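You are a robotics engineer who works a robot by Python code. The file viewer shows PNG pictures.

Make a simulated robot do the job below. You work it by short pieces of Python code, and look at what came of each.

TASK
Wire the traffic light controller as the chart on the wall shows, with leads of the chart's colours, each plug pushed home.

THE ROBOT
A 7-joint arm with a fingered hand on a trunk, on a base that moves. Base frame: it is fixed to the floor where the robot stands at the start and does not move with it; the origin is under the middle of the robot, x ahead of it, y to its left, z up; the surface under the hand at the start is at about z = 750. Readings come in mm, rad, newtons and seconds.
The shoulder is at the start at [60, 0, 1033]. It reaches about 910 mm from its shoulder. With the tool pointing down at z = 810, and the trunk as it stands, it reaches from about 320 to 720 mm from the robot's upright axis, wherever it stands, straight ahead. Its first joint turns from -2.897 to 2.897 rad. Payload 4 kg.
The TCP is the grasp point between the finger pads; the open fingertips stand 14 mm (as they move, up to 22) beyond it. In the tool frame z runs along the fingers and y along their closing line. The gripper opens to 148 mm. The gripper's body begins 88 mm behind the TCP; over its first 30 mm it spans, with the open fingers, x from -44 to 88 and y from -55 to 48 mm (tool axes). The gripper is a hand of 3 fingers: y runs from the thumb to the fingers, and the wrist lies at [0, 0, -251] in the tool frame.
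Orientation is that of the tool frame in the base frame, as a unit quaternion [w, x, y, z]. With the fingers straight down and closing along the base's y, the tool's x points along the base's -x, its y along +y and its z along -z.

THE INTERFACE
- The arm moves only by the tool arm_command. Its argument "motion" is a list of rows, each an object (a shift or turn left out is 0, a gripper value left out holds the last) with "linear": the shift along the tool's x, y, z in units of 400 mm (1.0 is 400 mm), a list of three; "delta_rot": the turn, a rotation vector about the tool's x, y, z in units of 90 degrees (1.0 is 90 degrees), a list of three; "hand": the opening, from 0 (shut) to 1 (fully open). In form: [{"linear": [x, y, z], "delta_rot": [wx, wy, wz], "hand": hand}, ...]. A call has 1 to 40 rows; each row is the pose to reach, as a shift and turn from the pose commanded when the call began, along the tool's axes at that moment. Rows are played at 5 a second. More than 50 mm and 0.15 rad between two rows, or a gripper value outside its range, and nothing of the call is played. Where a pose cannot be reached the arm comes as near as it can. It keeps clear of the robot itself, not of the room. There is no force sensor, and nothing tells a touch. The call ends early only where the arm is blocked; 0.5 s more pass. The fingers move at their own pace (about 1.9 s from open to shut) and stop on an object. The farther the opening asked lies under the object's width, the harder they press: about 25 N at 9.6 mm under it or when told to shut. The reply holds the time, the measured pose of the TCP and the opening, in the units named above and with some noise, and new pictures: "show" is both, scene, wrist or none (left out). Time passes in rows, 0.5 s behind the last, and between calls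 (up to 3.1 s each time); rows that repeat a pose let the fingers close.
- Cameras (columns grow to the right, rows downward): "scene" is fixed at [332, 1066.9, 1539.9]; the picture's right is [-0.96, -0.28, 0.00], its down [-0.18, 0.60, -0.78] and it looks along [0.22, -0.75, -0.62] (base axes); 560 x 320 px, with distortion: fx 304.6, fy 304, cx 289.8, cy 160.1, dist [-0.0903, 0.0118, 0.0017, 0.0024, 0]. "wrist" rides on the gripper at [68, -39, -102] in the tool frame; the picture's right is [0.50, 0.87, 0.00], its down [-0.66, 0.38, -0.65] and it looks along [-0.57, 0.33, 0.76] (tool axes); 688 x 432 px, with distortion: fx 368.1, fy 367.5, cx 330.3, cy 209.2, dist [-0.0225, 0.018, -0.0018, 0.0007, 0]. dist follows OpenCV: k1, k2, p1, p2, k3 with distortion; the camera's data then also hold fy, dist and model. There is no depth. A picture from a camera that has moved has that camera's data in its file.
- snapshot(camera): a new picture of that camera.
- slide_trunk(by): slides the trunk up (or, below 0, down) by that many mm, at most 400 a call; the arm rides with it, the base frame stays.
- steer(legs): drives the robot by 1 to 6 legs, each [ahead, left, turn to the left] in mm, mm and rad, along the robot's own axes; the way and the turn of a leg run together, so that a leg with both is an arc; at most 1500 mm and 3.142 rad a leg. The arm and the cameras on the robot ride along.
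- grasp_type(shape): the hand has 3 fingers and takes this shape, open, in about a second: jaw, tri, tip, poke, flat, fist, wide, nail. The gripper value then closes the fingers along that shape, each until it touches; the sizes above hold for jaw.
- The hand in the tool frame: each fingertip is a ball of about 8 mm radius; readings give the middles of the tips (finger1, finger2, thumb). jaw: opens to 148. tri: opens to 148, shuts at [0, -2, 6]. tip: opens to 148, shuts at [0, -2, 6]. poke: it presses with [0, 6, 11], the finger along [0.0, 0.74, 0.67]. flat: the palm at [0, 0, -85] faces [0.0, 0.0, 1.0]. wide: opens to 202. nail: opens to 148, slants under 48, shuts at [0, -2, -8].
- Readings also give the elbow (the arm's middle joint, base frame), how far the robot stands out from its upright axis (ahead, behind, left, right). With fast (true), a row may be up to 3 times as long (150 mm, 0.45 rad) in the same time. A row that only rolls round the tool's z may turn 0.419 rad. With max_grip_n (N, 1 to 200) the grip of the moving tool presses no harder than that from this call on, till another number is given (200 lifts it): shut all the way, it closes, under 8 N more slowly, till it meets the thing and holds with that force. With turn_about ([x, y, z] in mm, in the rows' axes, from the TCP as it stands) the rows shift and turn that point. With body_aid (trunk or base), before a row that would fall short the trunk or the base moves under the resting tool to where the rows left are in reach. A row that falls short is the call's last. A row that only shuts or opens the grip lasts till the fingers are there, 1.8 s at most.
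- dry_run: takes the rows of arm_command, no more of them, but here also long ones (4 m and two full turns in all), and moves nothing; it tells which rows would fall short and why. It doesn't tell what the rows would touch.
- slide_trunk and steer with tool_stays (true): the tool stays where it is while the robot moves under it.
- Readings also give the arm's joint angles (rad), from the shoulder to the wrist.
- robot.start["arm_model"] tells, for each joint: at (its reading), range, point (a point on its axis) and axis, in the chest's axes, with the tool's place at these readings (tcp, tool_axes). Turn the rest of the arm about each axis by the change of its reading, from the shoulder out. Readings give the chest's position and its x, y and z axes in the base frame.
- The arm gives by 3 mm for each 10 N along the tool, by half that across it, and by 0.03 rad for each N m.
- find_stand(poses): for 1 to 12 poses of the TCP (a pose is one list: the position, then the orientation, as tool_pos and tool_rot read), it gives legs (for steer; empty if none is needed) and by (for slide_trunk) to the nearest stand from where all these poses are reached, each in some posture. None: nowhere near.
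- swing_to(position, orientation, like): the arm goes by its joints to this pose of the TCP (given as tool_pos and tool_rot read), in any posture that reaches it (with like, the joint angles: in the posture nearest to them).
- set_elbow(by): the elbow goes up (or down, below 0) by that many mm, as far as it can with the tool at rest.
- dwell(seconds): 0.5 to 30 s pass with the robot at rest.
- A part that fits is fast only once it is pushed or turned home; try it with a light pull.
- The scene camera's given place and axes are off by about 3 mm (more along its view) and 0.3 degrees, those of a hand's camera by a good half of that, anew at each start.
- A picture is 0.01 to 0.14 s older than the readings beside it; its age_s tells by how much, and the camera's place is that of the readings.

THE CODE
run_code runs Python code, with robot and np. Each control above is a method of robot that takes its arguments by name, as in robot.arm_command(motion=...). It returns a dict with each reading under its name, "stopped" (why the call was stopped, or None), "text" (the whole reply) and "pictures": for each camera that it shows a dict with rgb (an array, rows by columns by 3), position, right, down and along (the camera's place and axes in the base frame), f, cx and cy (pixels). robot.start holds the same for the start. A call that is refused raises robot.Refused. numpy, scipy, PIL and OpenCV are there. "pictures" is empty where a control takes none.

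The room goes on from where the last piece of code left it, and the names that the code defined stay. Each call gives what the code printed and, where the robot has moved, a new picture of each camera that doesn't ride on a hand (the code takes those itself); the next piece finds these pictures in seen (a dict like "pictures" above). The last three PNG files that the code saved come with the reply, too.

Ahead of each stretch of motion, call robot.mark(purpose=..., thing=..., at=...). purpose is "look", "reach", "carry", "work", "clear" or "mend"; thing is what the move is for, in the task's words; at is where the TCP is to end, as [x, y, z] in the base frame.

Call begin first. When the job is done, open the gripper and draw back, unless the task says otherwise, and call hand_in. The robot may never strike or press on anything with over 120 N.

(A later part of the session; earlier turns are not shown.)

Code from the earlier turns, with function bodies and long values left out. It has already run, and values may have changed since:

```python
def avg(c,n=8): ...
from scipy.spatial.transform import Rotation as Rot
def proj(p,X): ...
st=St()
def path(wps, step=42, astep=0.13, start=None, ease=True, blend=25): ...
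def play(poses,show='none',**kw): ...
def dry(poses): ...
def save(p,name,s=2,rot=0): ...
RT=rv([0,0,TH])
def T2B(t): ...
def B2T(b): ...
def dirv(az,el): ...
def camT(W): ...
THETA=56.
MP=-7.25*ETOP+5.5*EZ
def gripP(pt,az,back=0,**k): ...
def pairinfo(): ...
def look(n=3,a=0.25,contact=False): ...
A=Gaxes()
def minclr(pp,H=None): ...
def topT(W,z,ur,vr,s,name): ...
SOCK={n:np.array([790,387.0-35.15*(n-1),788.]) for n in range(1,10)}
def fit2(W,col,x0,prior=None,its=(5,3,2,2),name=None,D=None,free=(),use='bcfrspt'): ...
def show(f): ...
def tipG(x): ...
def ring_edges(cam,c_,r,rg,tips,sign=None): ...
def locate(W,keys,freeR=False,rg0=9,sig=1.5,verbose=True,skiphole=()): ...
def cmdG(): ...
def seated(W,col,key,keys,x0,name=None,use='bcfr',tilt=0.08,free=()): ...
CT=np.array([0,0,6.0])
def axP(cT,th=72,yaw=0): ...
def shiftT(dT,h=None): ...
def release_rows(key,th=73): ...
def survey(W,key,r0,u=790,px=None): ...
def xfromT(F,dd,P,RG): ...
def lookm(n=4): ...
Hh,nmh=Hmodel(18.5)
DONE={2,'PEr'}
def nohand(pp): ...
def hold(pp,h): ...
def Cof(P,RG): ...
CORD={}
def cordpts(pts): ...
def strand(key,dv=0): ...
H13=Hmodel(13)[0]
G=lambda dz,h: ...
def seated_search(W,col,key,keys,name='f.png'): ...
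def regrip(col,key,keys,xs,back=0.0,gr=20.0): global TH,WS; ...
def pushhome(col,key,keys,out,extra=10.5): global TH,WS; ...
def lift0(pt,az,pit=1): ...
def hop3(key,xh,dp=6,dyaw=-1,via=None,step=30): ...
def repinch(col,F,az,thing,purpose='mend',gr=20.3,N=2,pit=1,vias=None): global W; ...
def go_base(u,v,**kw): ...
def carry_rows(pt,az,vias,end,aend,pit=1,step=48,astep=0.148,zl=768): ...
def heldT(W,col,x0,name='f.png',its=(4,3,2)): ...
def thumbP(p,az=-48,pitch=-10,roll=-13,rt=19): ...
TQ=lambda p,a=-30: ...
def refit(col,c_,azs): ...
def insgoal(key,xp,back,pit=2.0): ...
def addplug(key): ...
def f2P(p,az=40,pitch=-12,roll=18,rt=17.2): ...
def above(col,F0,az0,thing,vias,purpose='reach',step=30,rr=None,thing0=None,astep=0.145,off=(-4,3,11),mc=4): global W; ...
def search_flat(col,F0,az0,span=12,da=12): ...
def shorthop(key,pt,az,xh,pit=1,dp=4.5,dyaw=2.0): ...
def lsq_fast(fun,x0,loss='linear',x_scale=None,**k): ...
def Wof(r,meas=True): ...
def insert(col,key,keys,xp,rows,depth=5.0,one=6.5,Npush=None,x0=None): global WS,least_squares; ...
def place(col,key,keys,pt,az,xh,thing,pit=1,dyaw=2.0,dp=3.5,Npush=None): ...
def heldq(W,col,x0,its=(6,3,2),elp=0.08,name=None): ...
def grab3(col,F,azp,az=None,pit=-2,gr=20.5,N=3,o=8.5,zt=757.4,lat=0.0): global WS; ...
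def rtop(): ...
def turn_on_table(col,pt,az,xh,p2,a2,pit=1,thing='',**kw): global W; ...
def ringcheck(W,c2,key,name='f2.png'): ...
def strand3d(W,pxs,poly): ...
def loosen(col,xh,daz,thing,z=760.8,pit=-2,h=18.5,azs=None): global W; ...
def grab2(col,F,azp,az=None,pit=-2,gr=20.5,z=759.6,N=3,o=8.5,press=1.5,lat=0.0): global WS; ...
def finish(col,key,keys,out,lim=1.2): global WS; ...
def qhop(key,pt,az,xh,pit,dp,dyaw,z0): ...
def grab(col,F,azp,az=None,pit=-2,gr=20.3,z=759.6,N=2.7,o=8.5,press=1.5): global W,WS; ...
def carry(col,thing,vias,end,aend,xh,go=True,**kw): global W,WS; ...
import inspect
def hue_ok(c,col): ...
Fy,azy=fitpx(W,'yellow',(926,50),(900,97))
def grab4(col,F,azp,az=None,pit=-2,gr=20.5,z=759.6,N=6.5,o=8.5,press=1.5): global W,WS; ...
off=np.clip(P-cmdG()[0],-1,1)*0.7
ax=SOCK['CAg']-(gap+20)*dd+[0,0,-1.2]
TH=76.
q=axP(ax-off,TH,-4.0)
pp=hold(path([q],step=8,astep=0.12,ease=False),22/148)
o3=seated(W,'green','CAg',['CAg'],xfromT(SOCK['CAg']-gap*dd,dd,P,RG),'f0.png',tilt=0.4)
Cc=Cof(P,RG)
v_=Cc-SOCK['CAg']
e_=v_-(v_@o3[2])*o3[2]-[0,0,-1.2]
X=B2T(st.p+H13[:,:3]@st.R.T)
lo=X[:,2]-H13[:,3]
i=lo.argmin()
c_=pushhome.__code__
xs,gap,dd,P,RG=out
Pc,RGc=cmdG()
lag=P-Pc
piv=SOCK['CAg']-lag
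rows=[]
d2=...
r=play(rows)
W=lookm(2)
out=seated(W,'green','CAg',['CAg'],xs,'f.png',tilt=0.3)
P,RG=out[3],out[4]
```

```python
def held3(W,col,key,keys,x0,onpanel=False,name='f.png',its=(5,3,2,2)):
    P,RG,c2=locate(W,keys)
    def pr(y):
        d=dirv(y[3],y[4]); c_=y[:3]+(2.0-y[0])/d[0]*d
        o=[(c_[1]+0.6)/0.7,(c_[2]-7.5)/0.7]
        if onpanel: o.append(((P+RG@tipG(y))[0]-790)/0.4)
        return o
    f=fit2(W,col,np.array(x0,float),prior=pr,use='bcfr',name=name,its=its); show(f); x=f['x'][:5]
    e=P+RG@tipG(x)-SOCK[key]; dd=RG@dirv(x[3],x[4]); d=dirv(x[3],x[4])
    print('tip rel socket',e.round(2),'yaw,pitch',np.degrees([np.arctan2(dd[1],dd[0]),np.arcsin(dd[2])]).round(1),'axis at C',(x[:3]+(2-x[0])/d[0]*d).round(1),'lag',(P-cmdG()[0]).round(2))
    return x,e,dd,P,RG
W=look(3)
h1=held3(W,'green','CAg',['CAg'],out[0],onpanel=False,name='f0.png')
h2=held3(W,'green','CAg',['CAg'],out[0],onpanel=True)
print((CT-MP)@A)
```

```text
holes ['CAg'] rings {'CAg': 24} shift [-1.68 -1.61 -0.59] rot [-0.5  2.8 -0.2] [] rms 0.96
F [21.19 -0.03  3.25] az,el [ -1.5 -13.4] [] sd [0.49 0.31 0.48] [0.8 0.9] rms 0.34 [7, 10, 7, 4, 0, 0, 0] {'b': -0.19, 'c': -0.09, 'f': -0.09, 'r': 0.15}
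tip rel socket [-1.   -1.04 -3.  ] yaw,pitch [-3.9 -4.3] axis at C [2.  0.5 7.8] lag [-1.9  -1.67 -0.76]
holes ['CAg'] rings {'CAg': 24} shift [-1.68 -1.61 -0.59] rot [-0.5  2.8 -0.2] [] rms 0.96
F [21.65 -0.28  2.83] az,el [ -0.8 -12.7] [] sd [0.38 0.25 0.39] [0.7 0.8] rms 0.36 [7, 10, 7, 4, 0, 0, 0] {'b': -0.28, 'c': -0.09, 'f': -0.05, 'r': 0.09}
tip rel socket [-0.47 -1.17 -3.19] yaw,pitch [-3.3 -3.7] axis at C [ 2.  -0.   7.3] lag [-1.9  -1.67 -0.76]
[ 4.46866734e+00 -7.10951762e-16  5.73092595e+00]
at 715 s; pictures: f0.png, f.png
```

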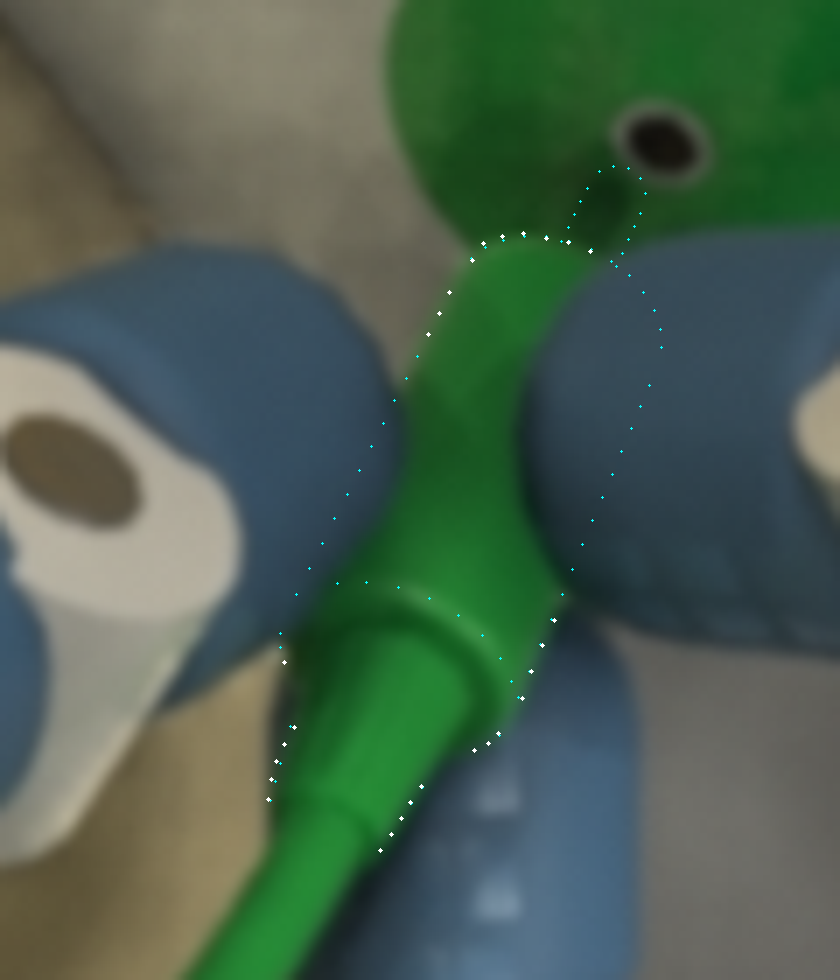

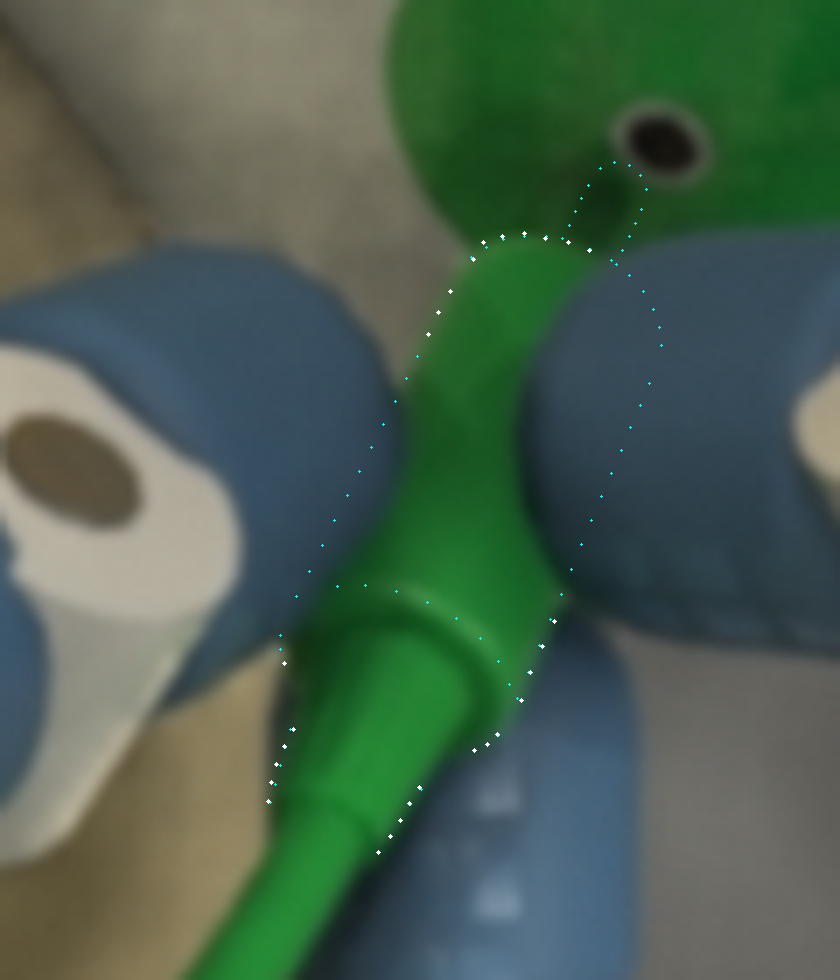

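```python
x,e,dd,P,RG=h2; Pc,RGc=cmdG()
def aim(x,e,dd,P,RG,du,rot=1.0,extra=(0,0,0)):
    # command that turns the held plug along +u about its tip and puts the tip at du from the socket
    Pc,RGc=cmdG(); yw=np.arctan2(dd[1],dd[0]); pi_=np.arcsin(dd[2])
    Q=Rot.from_rotvec([0,pi_*rot,-yw*rot]).as_matrix(); tipc=Pc+RG@tipG(x)
    Pn=tipc+Q@(Pc-tipc)+np.array([du-e[0],-e[1],-e[2]])+extra; Rn=RT@Q@RT.T@st.R
    return (T2B(Pn)-Rn@MP,Rn,None)
robot.mark(purpose='mend',thing='green CALLE lead, plug at CALLE green',at=st.p.round(0).tolist())
rows=[shiftT([-3.6,0,0]),aim(x,e,dd,P,RG,-2.2,0.9,extra=(-2.2,0,0))]
r=play(nohand(rows)); print(r['time_s'],pairinfo()); W=lookm(2)
h2=held3(W,'green','CAg',['CAg'],x)
```

```text
715.8 w 8.3 sep 18.1 top [11.6, -0.5, 16.3] f2 [1.3, -7.8, 3.2] th [1.1, 10.1, 1.2]
holes ['CAg'] rings {'CAg': 25} shift [ 0.7  -2.28 -1.33] rot [-0.3  0.7  0.8] [] rms 1.11
F [21.49 -0.2   2.39] az,el [ -2.8 -15.1] [] sd [0.52 0.34 0.54] [0.8 0.9] rms 0.4 [8, 10, 7, 3, 0, 0, 0] {'b': -0.13, 'c': -0.14, 'f': -0.12, 'r': 0.16}
tip rel socket [-1.3  -0.72 -1.3 ] yaw,pitch [-2.2 -3. ] axis at C [2.  0.8 7.7] lag [ 1.26 -2.06 -0.89]
at 716 s; pictures: scene, f.png
```

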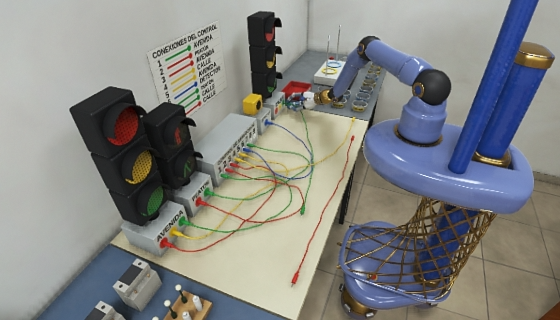

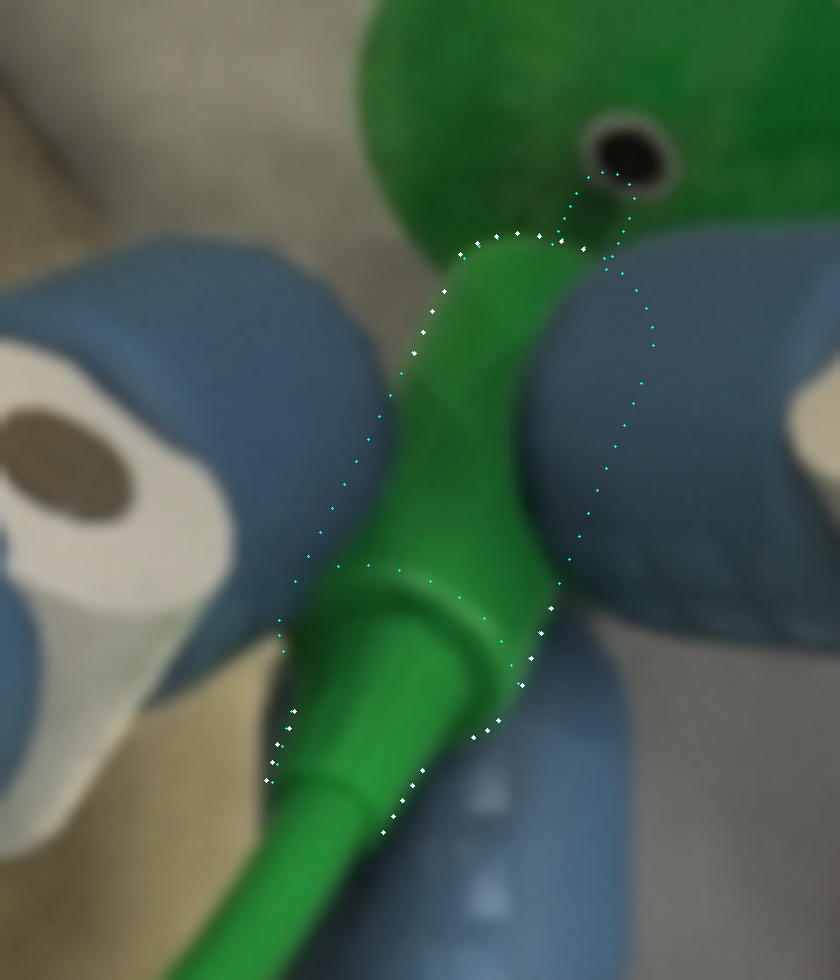

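```python
x,e,dd,P,RG=h2
rows=[aim(x,e,dd,P,RG,du,0.8,extra=(0,0,0.3)) for du in (-1.8,-1.4,1.5,5.0)]
r=play(rows); print(r['time_s'],pairinfo()); W=lookm(2); WS=[W]
out=seated(W,'green','CAg',['CAg'],x,'f.png',tilt=0.15); P,RG=out[3],out[4]; print('C rel socket',(Cof(P,RG)-SOCK['CAg']).round(2),'lag',(P-cmdG()[0]).round(2))
```

```text
717.2 w 7.8 sep 18.1 top [10.5, -0.4, 15.5] f2 [1.3, -7.8, 3.2] th [1.1, 10.1, 1.2]
holes [] rings {'CAg': 19} shift [-0.66 -1.46  0.02] rot [-0.9  0.1 -2.4] [] rms 0.9
F [24.82 -1.49 -1.13] az,el [  5.  -10.5] [] sd [0.52 0.21 0.34] [1.5 1.7] rms 0.7 [3, 10, 8, 5, 0, 0, 0] {'b': -1.53, 'c': -0.36, 'f': -0.1, 'r': -0.25}
GAP 5.95 yaw,pitch [7.  4.3] pair mid - axis [-0.   4.7 -1.1] pair rel socket [-29.7   1.1  -3.2]
C rel socket [-27.42   0.05   1.09] lag [-0.04 -1.57  0.76]
at 717 s; pictures: scene, f.png
```

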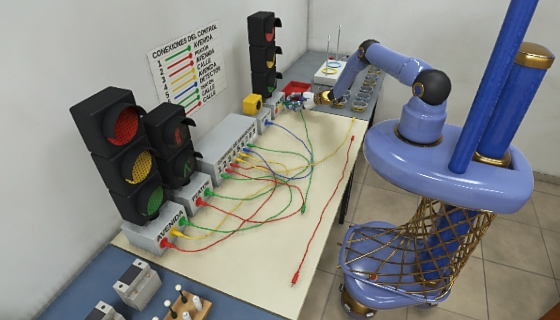

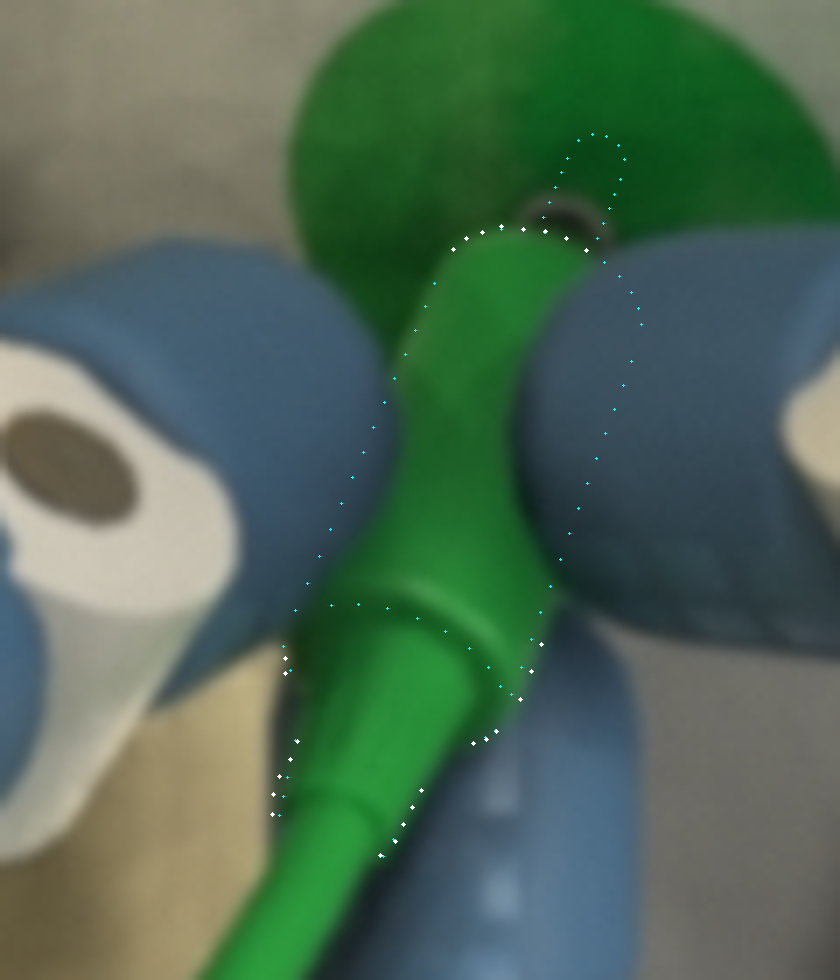

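```python
W=look(3); save(W,'w.png',2)
cy_,r_=survey(W,'CAy',17.15,px=proj(camT(W),[[790,-179,789.2]])[0])
out=seated(W,'green','CAg',['CAg'],x,'f.png',tilt=0.05); P,RG=out[3],out[4]; print('C rel socket',(Cof(P,RG)-SOCK['CAg']).round(2),'lag',(P-cmdG()[0]).round(2))
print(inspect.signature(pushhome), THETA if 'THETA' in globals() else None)
```

```text
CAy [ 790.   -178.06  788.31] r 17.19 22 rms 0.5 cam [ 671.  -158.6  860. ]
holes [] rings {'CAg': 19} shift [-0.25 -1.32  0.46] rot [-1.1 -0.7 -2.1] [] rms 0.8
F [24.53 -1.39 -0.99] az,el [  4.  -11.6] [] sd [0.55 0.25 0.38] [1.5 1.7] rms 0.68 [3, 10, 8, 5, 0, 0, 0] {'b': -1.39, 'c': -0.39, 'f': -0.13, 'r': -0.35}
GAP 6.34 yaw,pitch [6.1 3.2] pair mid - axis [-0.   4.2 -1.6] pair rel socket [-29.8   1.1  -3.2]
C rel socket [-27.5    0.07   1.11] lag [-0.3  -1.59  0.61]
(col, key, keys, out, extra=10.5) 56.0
at 717 s; pictures: w.png, f.png
```

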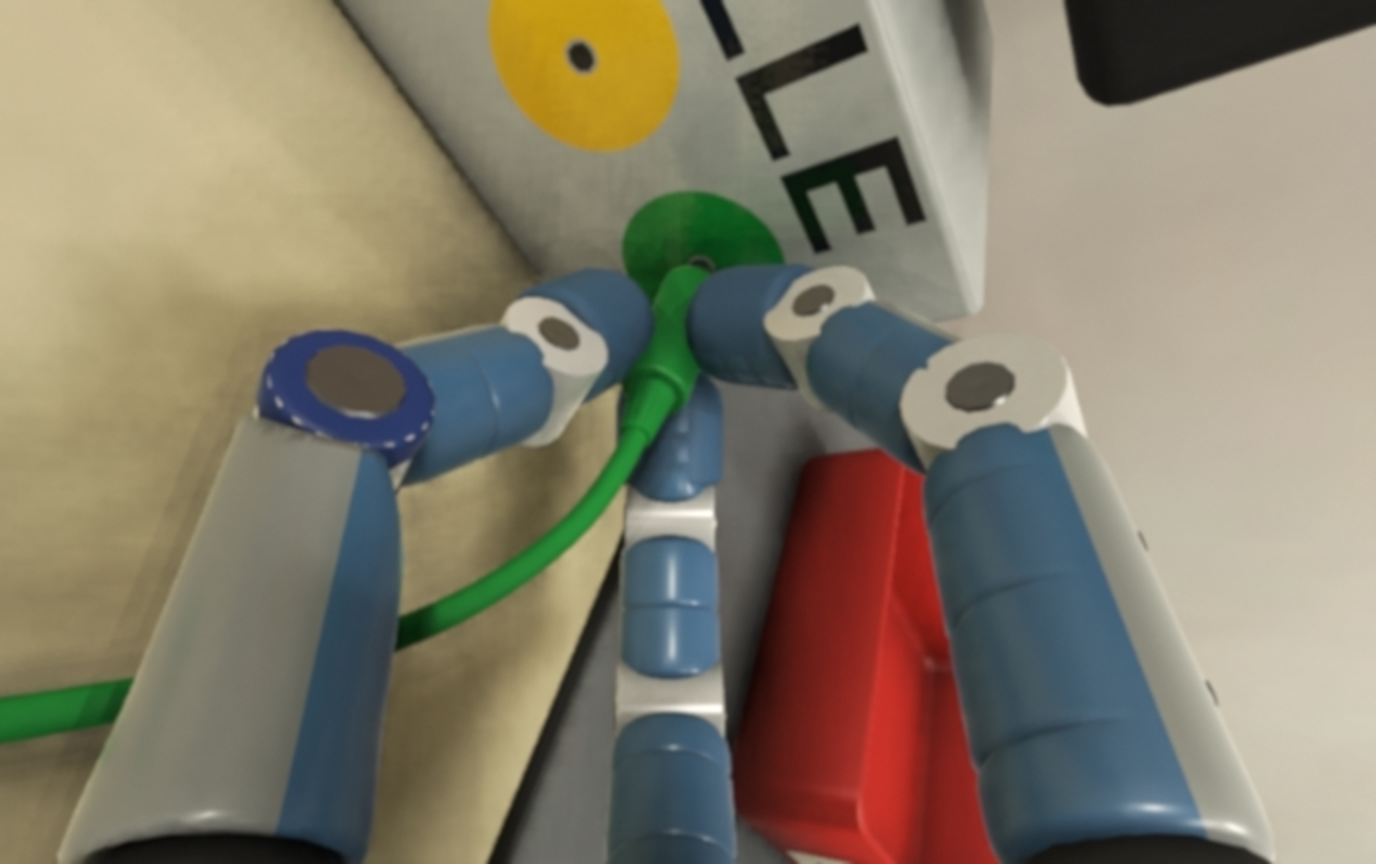

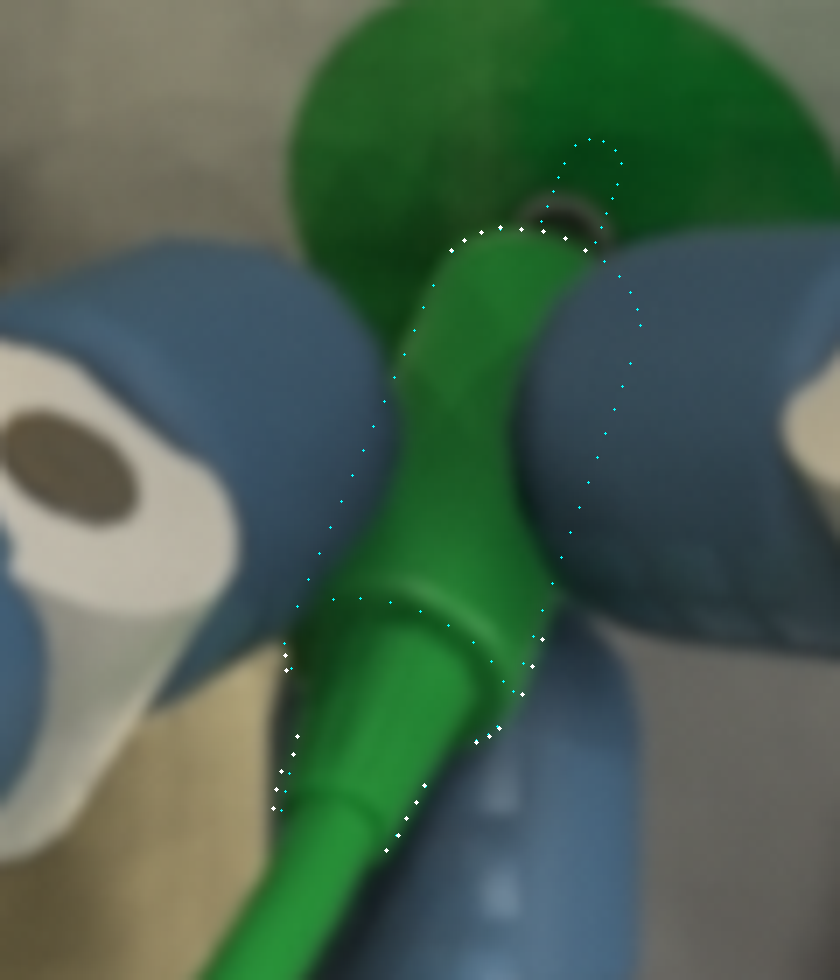

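```python
print(SOCK['AVr'],SOCK['AVy'],SOCK['AVg'],SOCK['PEr'],SOCK['PEg'])
SOCK['CAg']=np.array([790,-223.8,788.4]); SOCK['CAy']=np.array([790,-178.3,788.4]); SOCK['CAr']=np.array([790,-132.8,788.4])
out=seated(W,'green','CAg',['CAg','CAy'],x,'f.png',tilt=0.05); P,RG=out[3],out[4]; print('C rel socket',(Cof(P,RG)-SOCK['CAg']).round(2),'lag',(P-cmdG()[0]).round(2))
P,RG,c2=locate(W,['CAg','CAy'],skiphole=['CAg'])
uv,N,e=ring_edges(c2,SOCK['CAg'],17.15,3,W['tips']); print(np.round(e,1))
h3=held3(W,'green','CAg',['CAy'],x,name='f0.png')
```

```text
[790.3 715.3 788.7] [790.3 670.6 788.8] [790.3 625.1 788.6] [790.  533.6 788.3] [790.  482.8 788.3]
holes ['CAy'] rings {'CAg': 18, 'CAy': 22} shift [-0.33  0.7  -0.25] rot [-1.2 -3.8 -6.8] [] rms 0.47
F [24.8  -1.56 -1.2 ] az,el [  4.4 -11.2] [] sd [0.59 0.27 0.39] [1.6 1.8] rms 0.7 [3, 10, 8, 5, 0, 0, 0] {'b': -1.43, 'c': -0.41, 'f': -0.14, 'r': -0.36}
GAP 6.19 yaw,pitch [6.2 3.9] pair mid - axis [-0.   4.5 -1.3] pair rel socket [-30.    1.4  -3.2]
C rel socket [-27.67   0.36   1.08] lag [-0.45  0.02  0.17]
holes ['CAy'] rings {'CAg': 18, 'CAy': 22} shift [-0.33  0.7  -0.25] rot [-1.2 -3.8 -6.8] [] rms 0.47
[ 0.3  0.3  0.2  0.2 -0.  -0.   0.1  0.   0.1  0.1  0.1 -1.9  nan  nan
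  nan  nan  nan  nan  nan  nan  nan  nan  nan  nan  nan  nan  nan  nan
  nan -0.1  0.2  0.3  0.3  0.4  0.3  0.3]
holes ['CAy'] rings {'CAy': 22} shift [ 0.22  0.01 -0.07] rot [ 0.  -0.3 -2.3] [] rms 0.48
F [21.22  0.64  2.16] az,el [ -0.4 -16. ] [] sd [0.58 0.36 0.54] [0.9 1. ] rms 0.4 [3, 10, 8, 4, 0, 0, 0] {'b': -0.57, 'c': -0.05, 'f': -0.01, 'r': 0.01}
tip rel socket [3.76 1.84 1.46] yaw,pitch [ 1.7 -1.1] axis at C [2.  0.8 7.7] lag [ 0.13 -0.18 -0.03]
at 717 s; pictures: f.png, f0.png
```

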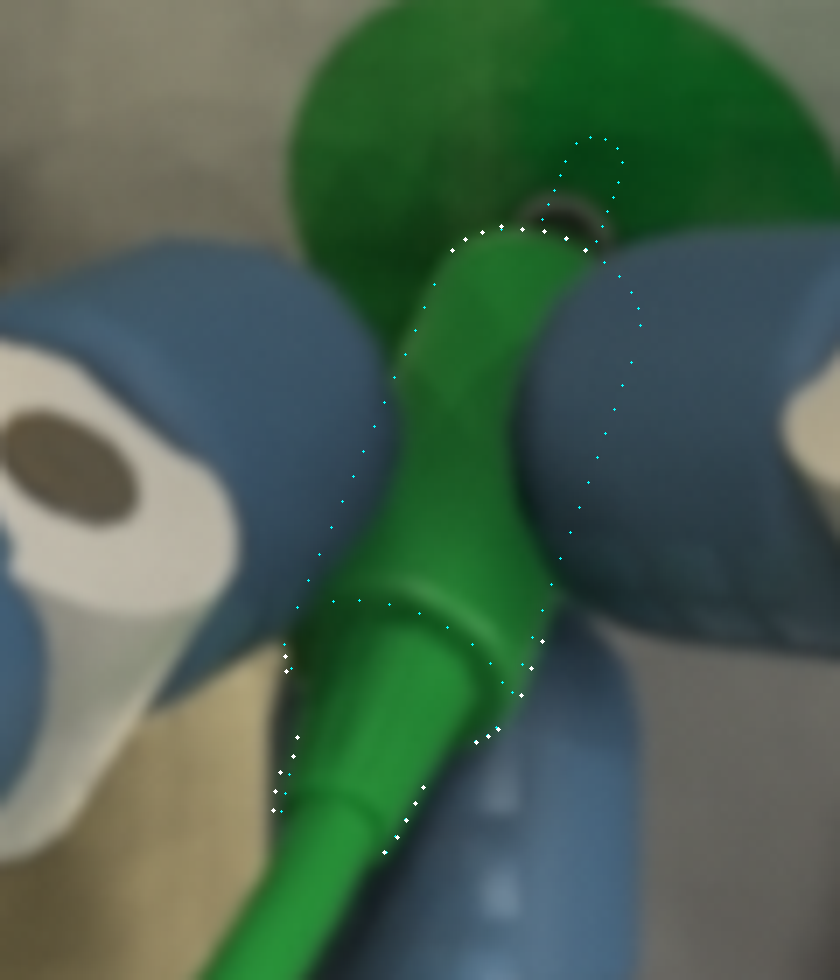

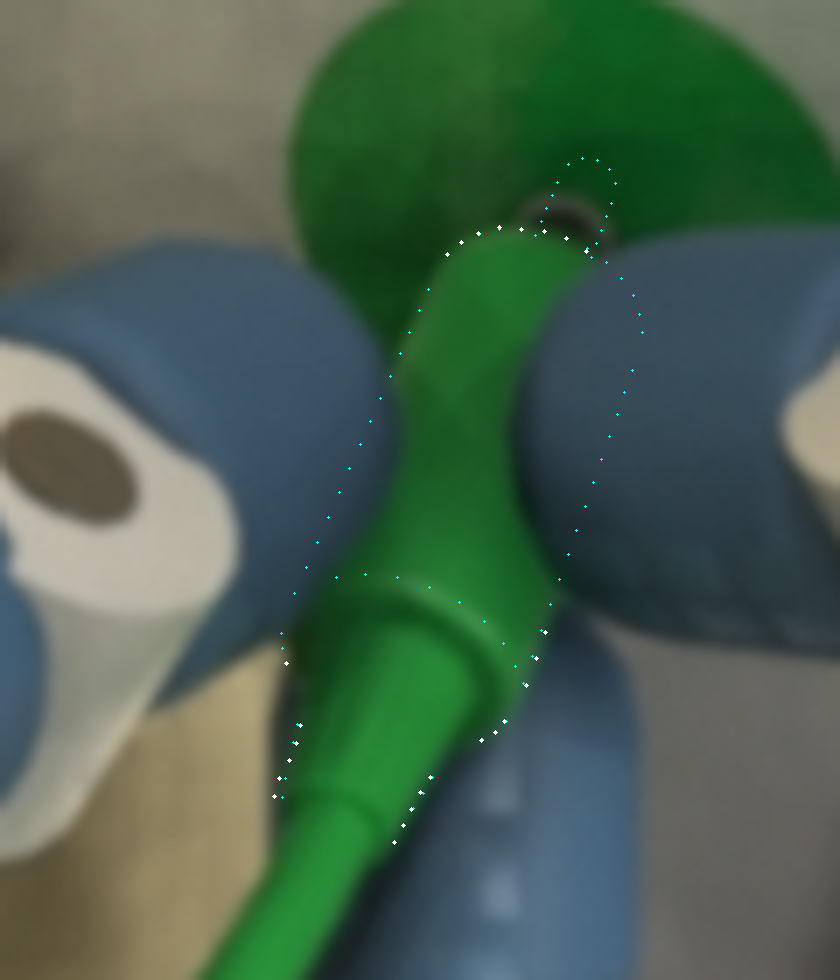

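```python
robot.mark(purpose='work',thing='green CALLE lead, plug at CALLE green',at=(st.p+RT@np.array([8.5,0,0])).round(0).tolist())
YB=0
out=finish('green','CAg',['CAg','CAy'],(h3[0],8.5,np.array([1.,0,0]),out[3],out[4]))
```

```text
718.7 w 9.1 sep 19.3 top [10.6, -0.4, 16.1] f2 [0.5, -9.1, 3.2] th [1.1, 10.1, 1.2]
holes ['CAy'] rings {'CAg': 14, 'CAy': 26} shift [-1.11  1.4  -1.06] rot [-1.5 -4.1 -3.7] [] rms 0.54
holes ['CAy'] rings {'CAg': 14, 'CAy': 26} shift [-1.11  1.4  -1.06] rot [-1.5 -4.1 -3.7] [] rms 0.54
F [21.57  0.16  0.98] az,el [  3.1 -12.3] [] sd [0.34 0.17 0.23] [0.9 1.1] rms 0.52 [4, 10, 7, 5, 0, 0, 0] {'b': -0.88, 'c': -0.42, 'f': -0.16, 'r': -0.13}
GAP 0.02 yaw,pitch [2.9 2.9] pair mid - axis [-0.   1.5 -3.3] pair rel socket [-20.4   0.5  -4.1]
C rel socket [-17.77   0.03   0.23] lag [-9.54 -0.08  1.6 ]
719.6 w 9.2 sep 18.3 top [10.8, -0.9, 16.4] f2 [1.1, -8.1, 1.8] th [1.1, 10.1, 1.2]
holes ['CAy'] rings {'CAg': 14, 'CAy': 26} shift [-0.11  0.87 -1.52] rot [-1.2 -4.6 -4.4] [] rms 0.53
holes ['CAy'] rings {'CAg': 14, 'CAy': 26} shift [-0.11  0.87 -1.52] rot [-1.2 -4.6 -4.4] [] rms 0.53
F [23.07 -0.71  0.86] az,el [  2.4 -12.5] [] sd [0.3  0.15 0.22] [0.8 1. ] rms 0.55 [4, 10, 7, 5, 0, 0, 0] {'b': -0.89, 'c': -0.46, 'f': -0.12, 'r': -0.06}
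GAP -0.23 yaw,pitch [2.1 2.9] pair mid - axis [ 0.   2.6 -4.2] pair rel socket [-21.1   1.9  -5. ]
C rel socket [-18.99   0.89  -0.09] lag [1.8  0.79 1.37]
t 719.6 pos [743.1, -288.3, 789.9] err [ 1.4 -0.2  1. ] rerr [-0.005 -0.006 -0.   ] w 9.2 tips [[10.3, 7.0, 5.3], [-8.5, 4.5, 5.4], [0.2, -11.6, 5.7]] q [0.822, 1.466, 0.124, 1.201, -1.021, -0.852, 1.393] base [100.0, 120.7, -0.092]
at 720 s; pictures: scene, f.png, m.png
```

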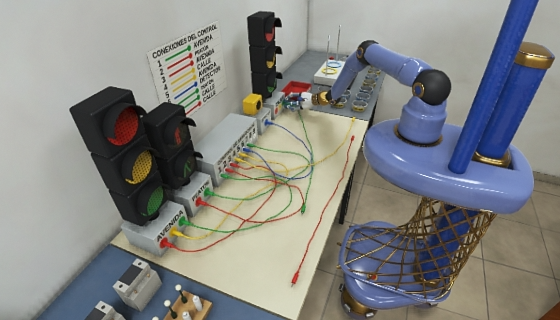

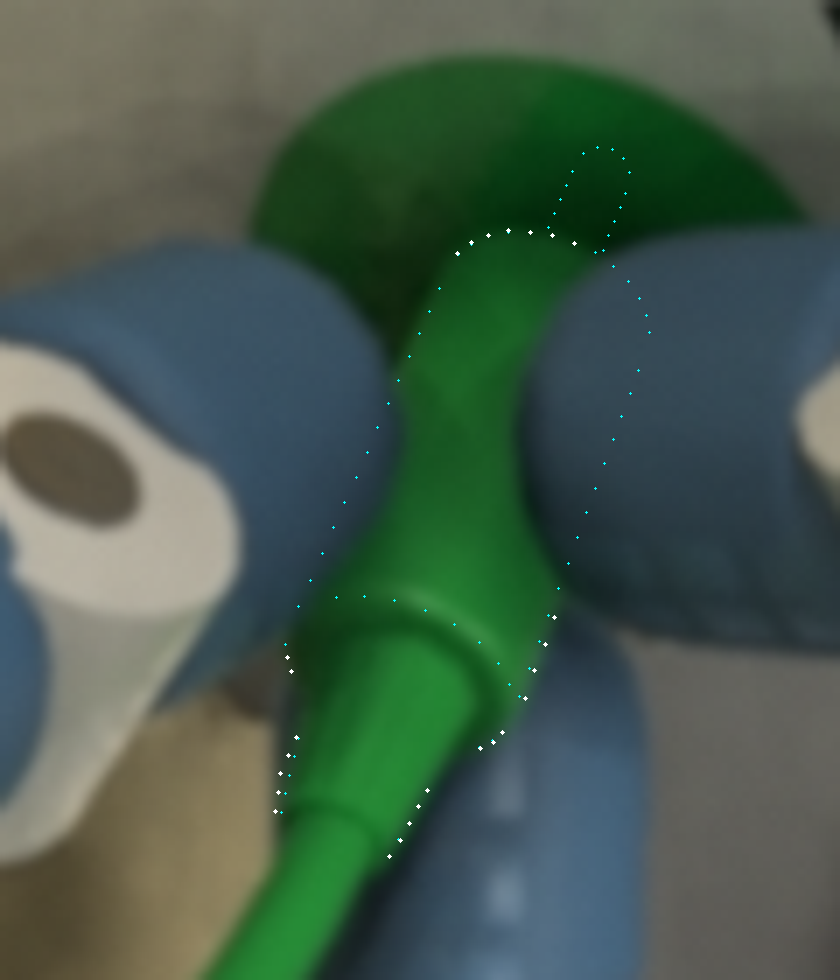

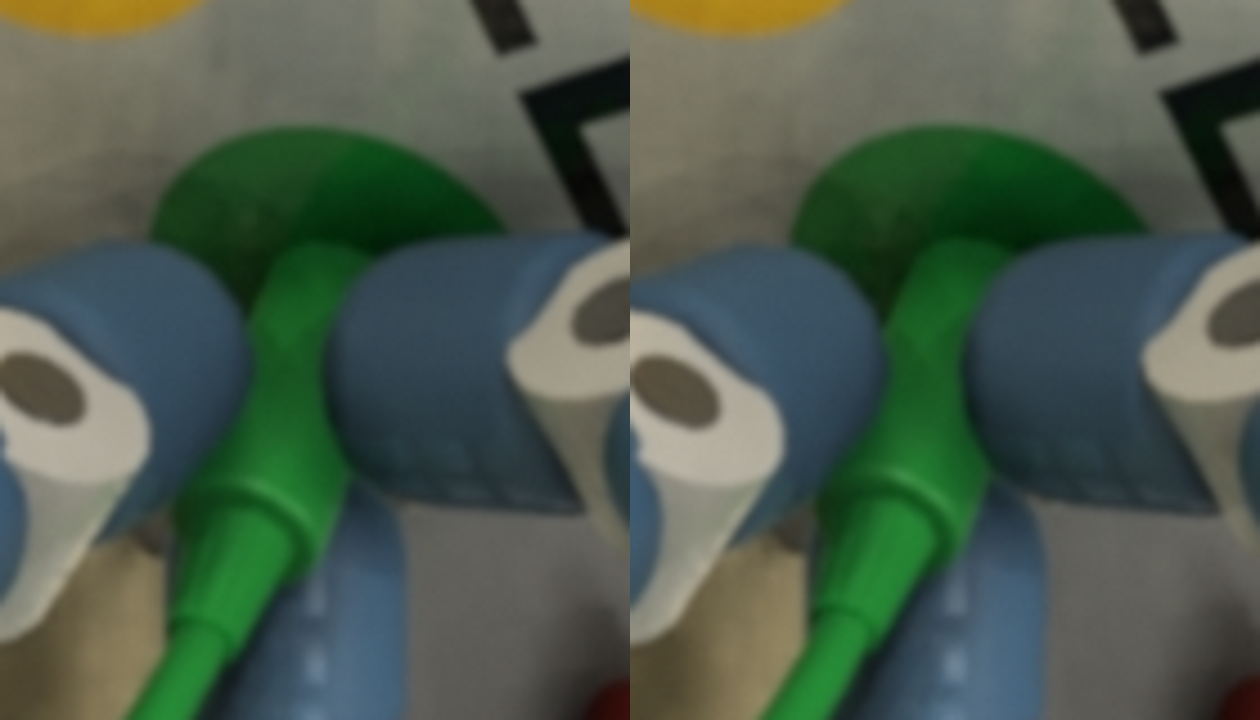

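```python
DONE.add('CAg'); addplug('CAg'); CORD['CAg']=strand('CAg',45)
res=above('yellow',Fy,azy,'yellow CALLE lead, free plug',[gripP([660,-215,825],-18,pitch=0),gripP([500,-215,810],-66,pitch=1)],step=42,rr=release_rows('CAg',71),thing0='green CALLE lead, plug at CALLE green',off=(-6,5,13))
print(res); S=avg('scene',4); topT(S,755,(330,830),(-290,790),1.3,'t.png')
```

```text
13 clr 21.3 [] every row is in reach

t 724.7 pos [407.8, -272.6, 779.7] err [ 2.7 -0.6 -2. ] rerr [ 0.002 -0.001  0.002] w 19.6 tips [[15.6, 8.5, 4.3], [-14.6, 9.0, 6.1], [0.5, -17.0, 5.7]] q [0.552, 1.154, 0.047, 2.098, 1.004, -1.086, 1.133] base [99.7, 120.8, -0.092]
[ 2.   0.  -1.1]
start 20.1 [ 421.5 -263.   756. ] -84.8
yellow F [ 420.  -264.8  756. ] az -89.1 rms 0.6 [15, 5, 13, 4, 0, 0, 0]
(array([ 419.96730202, -264.76604947,  756.04732071]), np.float64(-89.12532445991586), True)
at 725 s; pictures: scene, w.png, f.png, t.png
```

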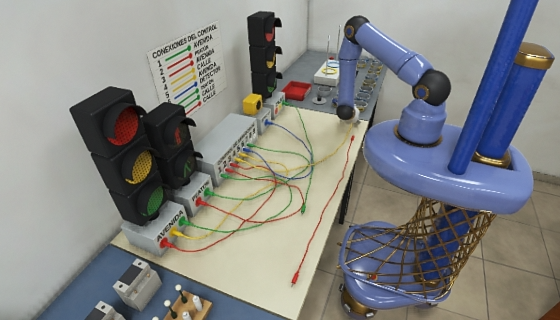

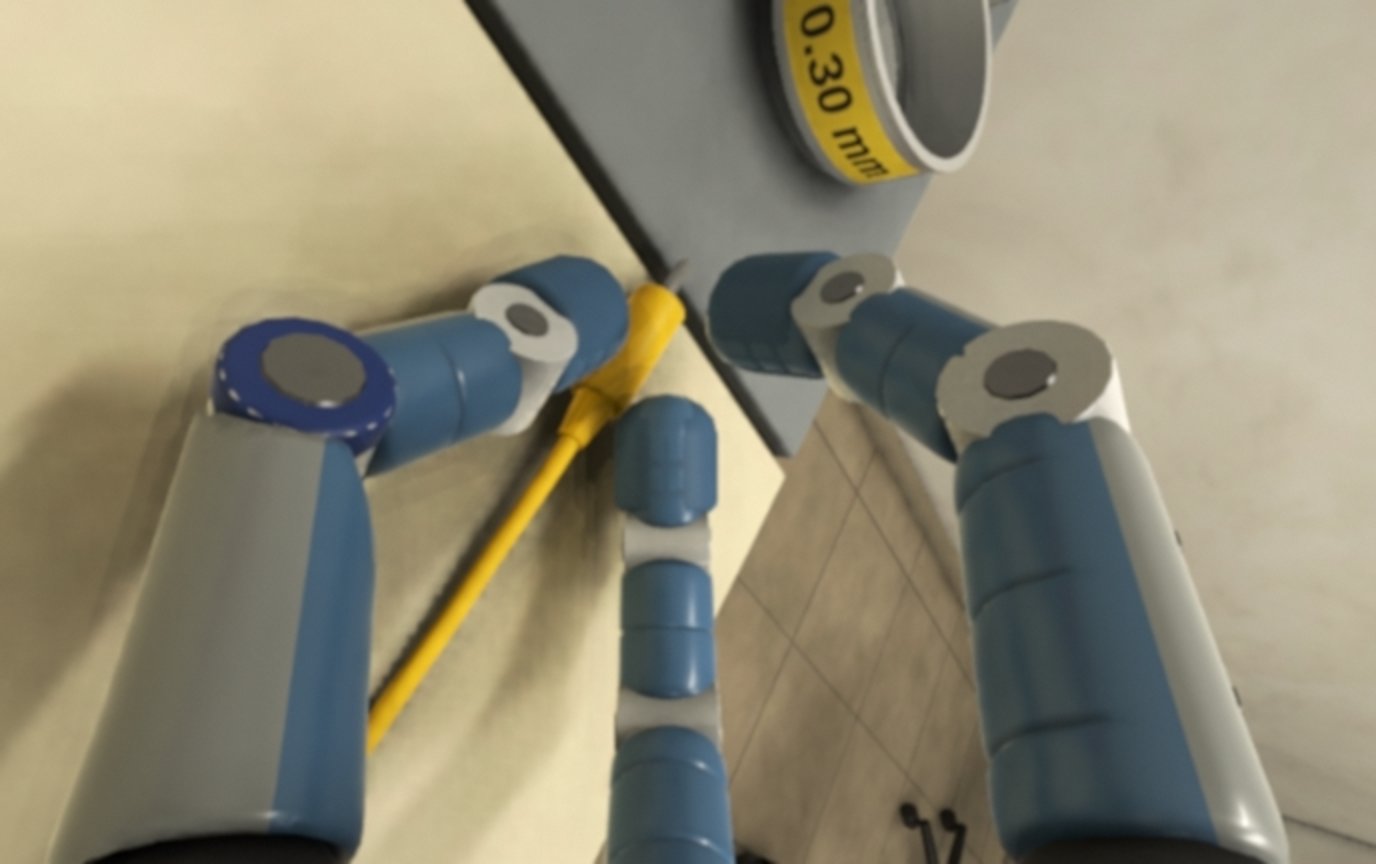

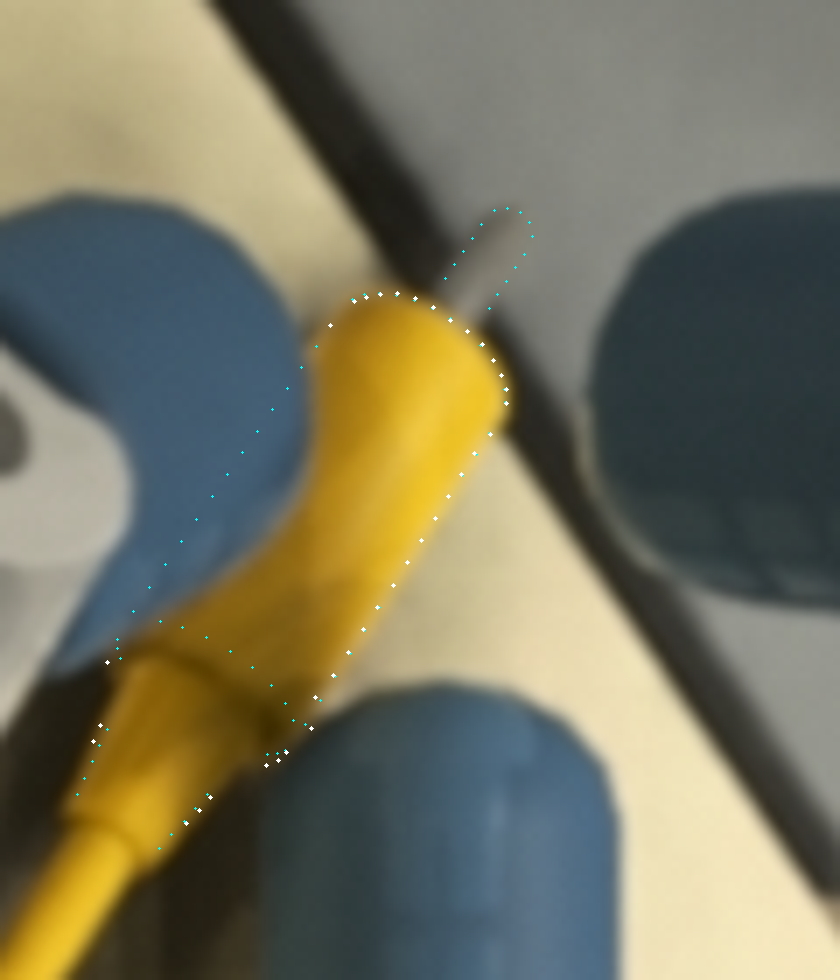

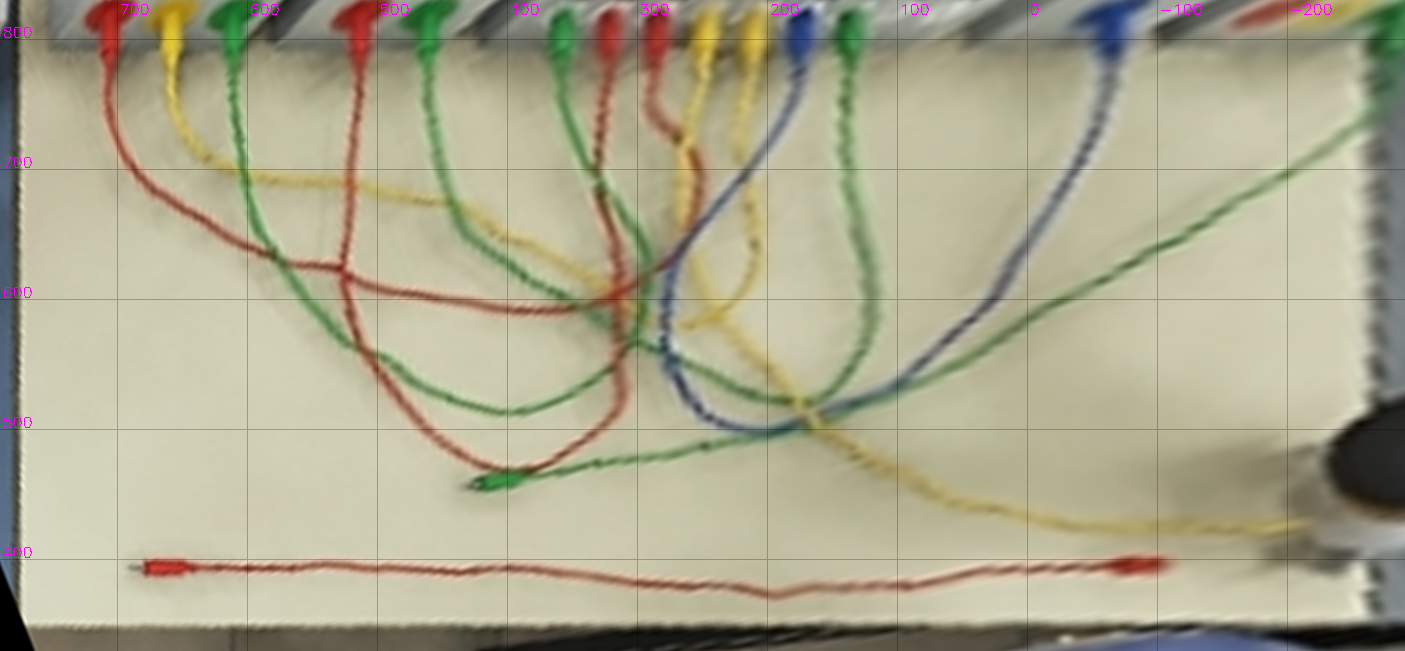

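```python
F,az,ok=res
robot.mark(purpose='reach',thing='yellow CALLE lead, free plug',at=gripP([420,-244,759.6],az,pitch=-2)[0].round(0).tolist())
pt,xh,ok=grab('yellow',F,az,gr=20.3,N=4)
print(ok)
CORD['CAg']=cordpts([[752,-223.8,788],[735,-221,785],[715,-208,775],[695,-182,762],[670,-150,754],[635,-100,752],[585,0,752]])
VG=[(470,-250,770,-74),(560,-232,775,-52),(650,-200,779,-34),(710,-176,773,-24)]
_=carry('yellow','',VG,(746,-166),-22,xh,go=False,pit=-2,step=54,astep=0.2)
```

```text
down 725.7 w 19.6 sep 30.1 top [13.0, 0.4, 21.4] f2 [-0.0, -15.1, -1.1] th [-0.3, 15.0, -0.8]
shut 726.9 w 11.1 sep 23.5 top [8.6, 0.1, 14.9] f2 [0.9, -13.4, 0.2] th [0.2, 10.1, 0.5] [0.6 0.4 1.3] [ 9.9 14.9 12.1]
F [18.94 -1.03 -0.64] az,el [1.  1.9] [] sd [0.35 0.29 0.41] [0.8 1.2] rms 0.32 [9, 8, 6, 3, 0, 0, 0] {'b': -0.08, 'c': -0.28, 'f': 0.07, 'r': 0.07}
   axis at pair [ 0.6 -1.4 -1.3] h 1.6
True
10 24.1 [(7, {'CAg': (2.2, 'f2')}), (8, {'CAg': (-0.6, 'f2')}), (9, {'CAg': (-3.3, 'f2')})]
every row is in reach

every row is in reach
fingertips at the last pose, as now bent (base frame): [[737.0, -234.0, 775.0], [724.0, -242.0, 761.0], [735.0, -221.0, 761.0]]
at 727 s; pictures: scene, f.png, w.png
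```

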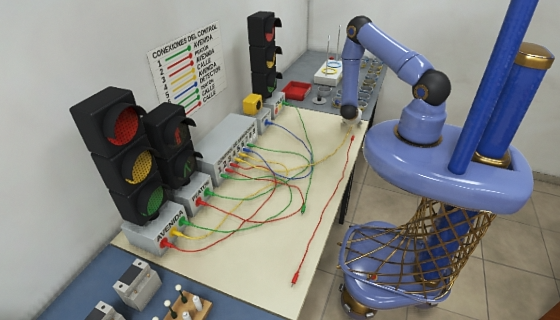

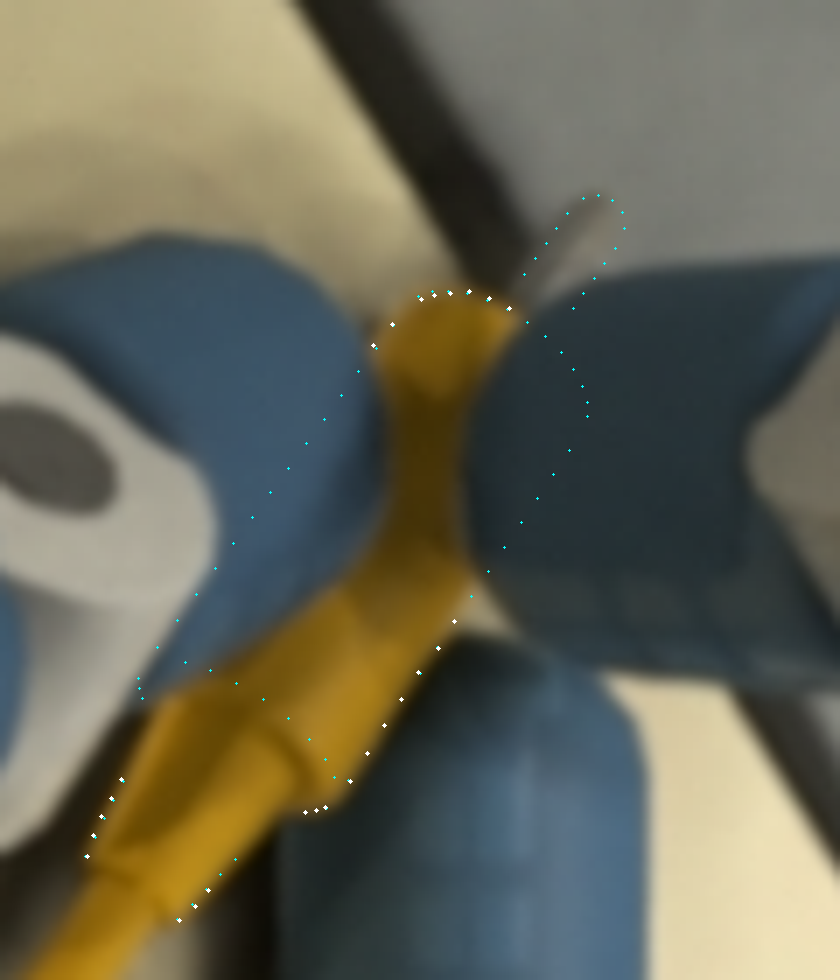

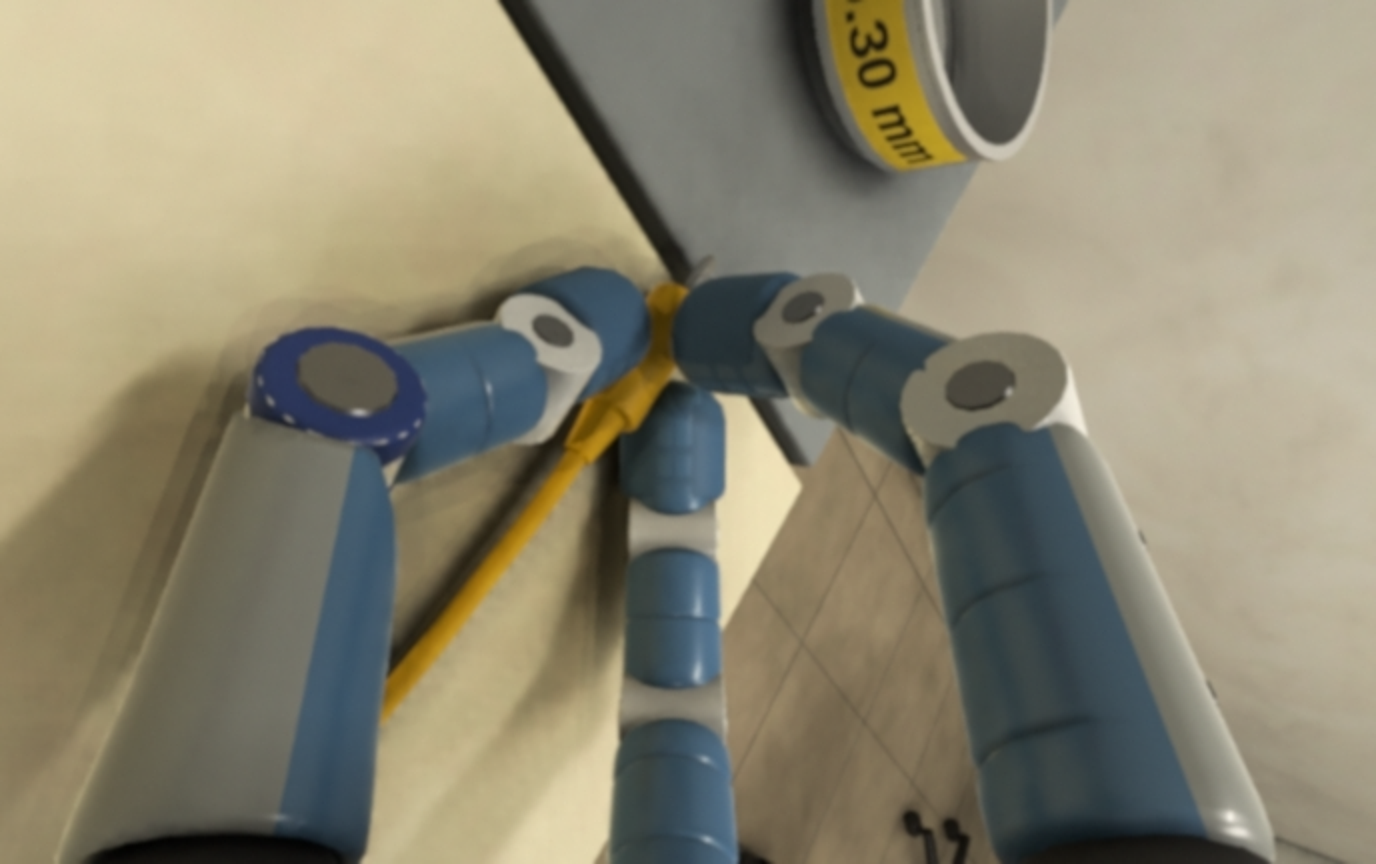

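```python
VG=[(470,-250,770,-74),(560,-232,775,-52),(650,-198,780,-34),(710,-172,775,-24)]
xh2=carry('yellow','yellow CALLE lead, plug to CALLE yellow',VG,(747,-160),-22,xh,pit=-2,step=54,astep=0.2)
S=avg('scene',4); topT(S,755,(330,830),(-290,790),1.3,'t.png')
```

```text
10 23.1 [(7, {'CAg': (2.2, 'f2')}), (8, {'CAg': (3.0, 'f2')}), (9, {'CAg': (0.2, 'f2')})]
every row is in reach

729.3 w 10.5 sep 23.3 top [7.4, -0.5, 14.5] f2 [1.0, -13.2, 0.3] th [0.2, 10.1, 0.5] [-0.8 -0.2  0.5]
F [19.74 -1.06 -1.95] az,el [2.7 3.3] [] sd [0.32 0.31 0.41] [1.2 1.8] rms 0.34 [7, 9, 6, 3, 0, 0, 0] {'b': -0.19, 'c': 0.06, 'f': -0.06, 'r': 0.12}
   axis at pair [ 0.6 -1.9 -3.1] h 3.5
True
at 729 s; pictures: scene, w.png, f.png, t.png
```

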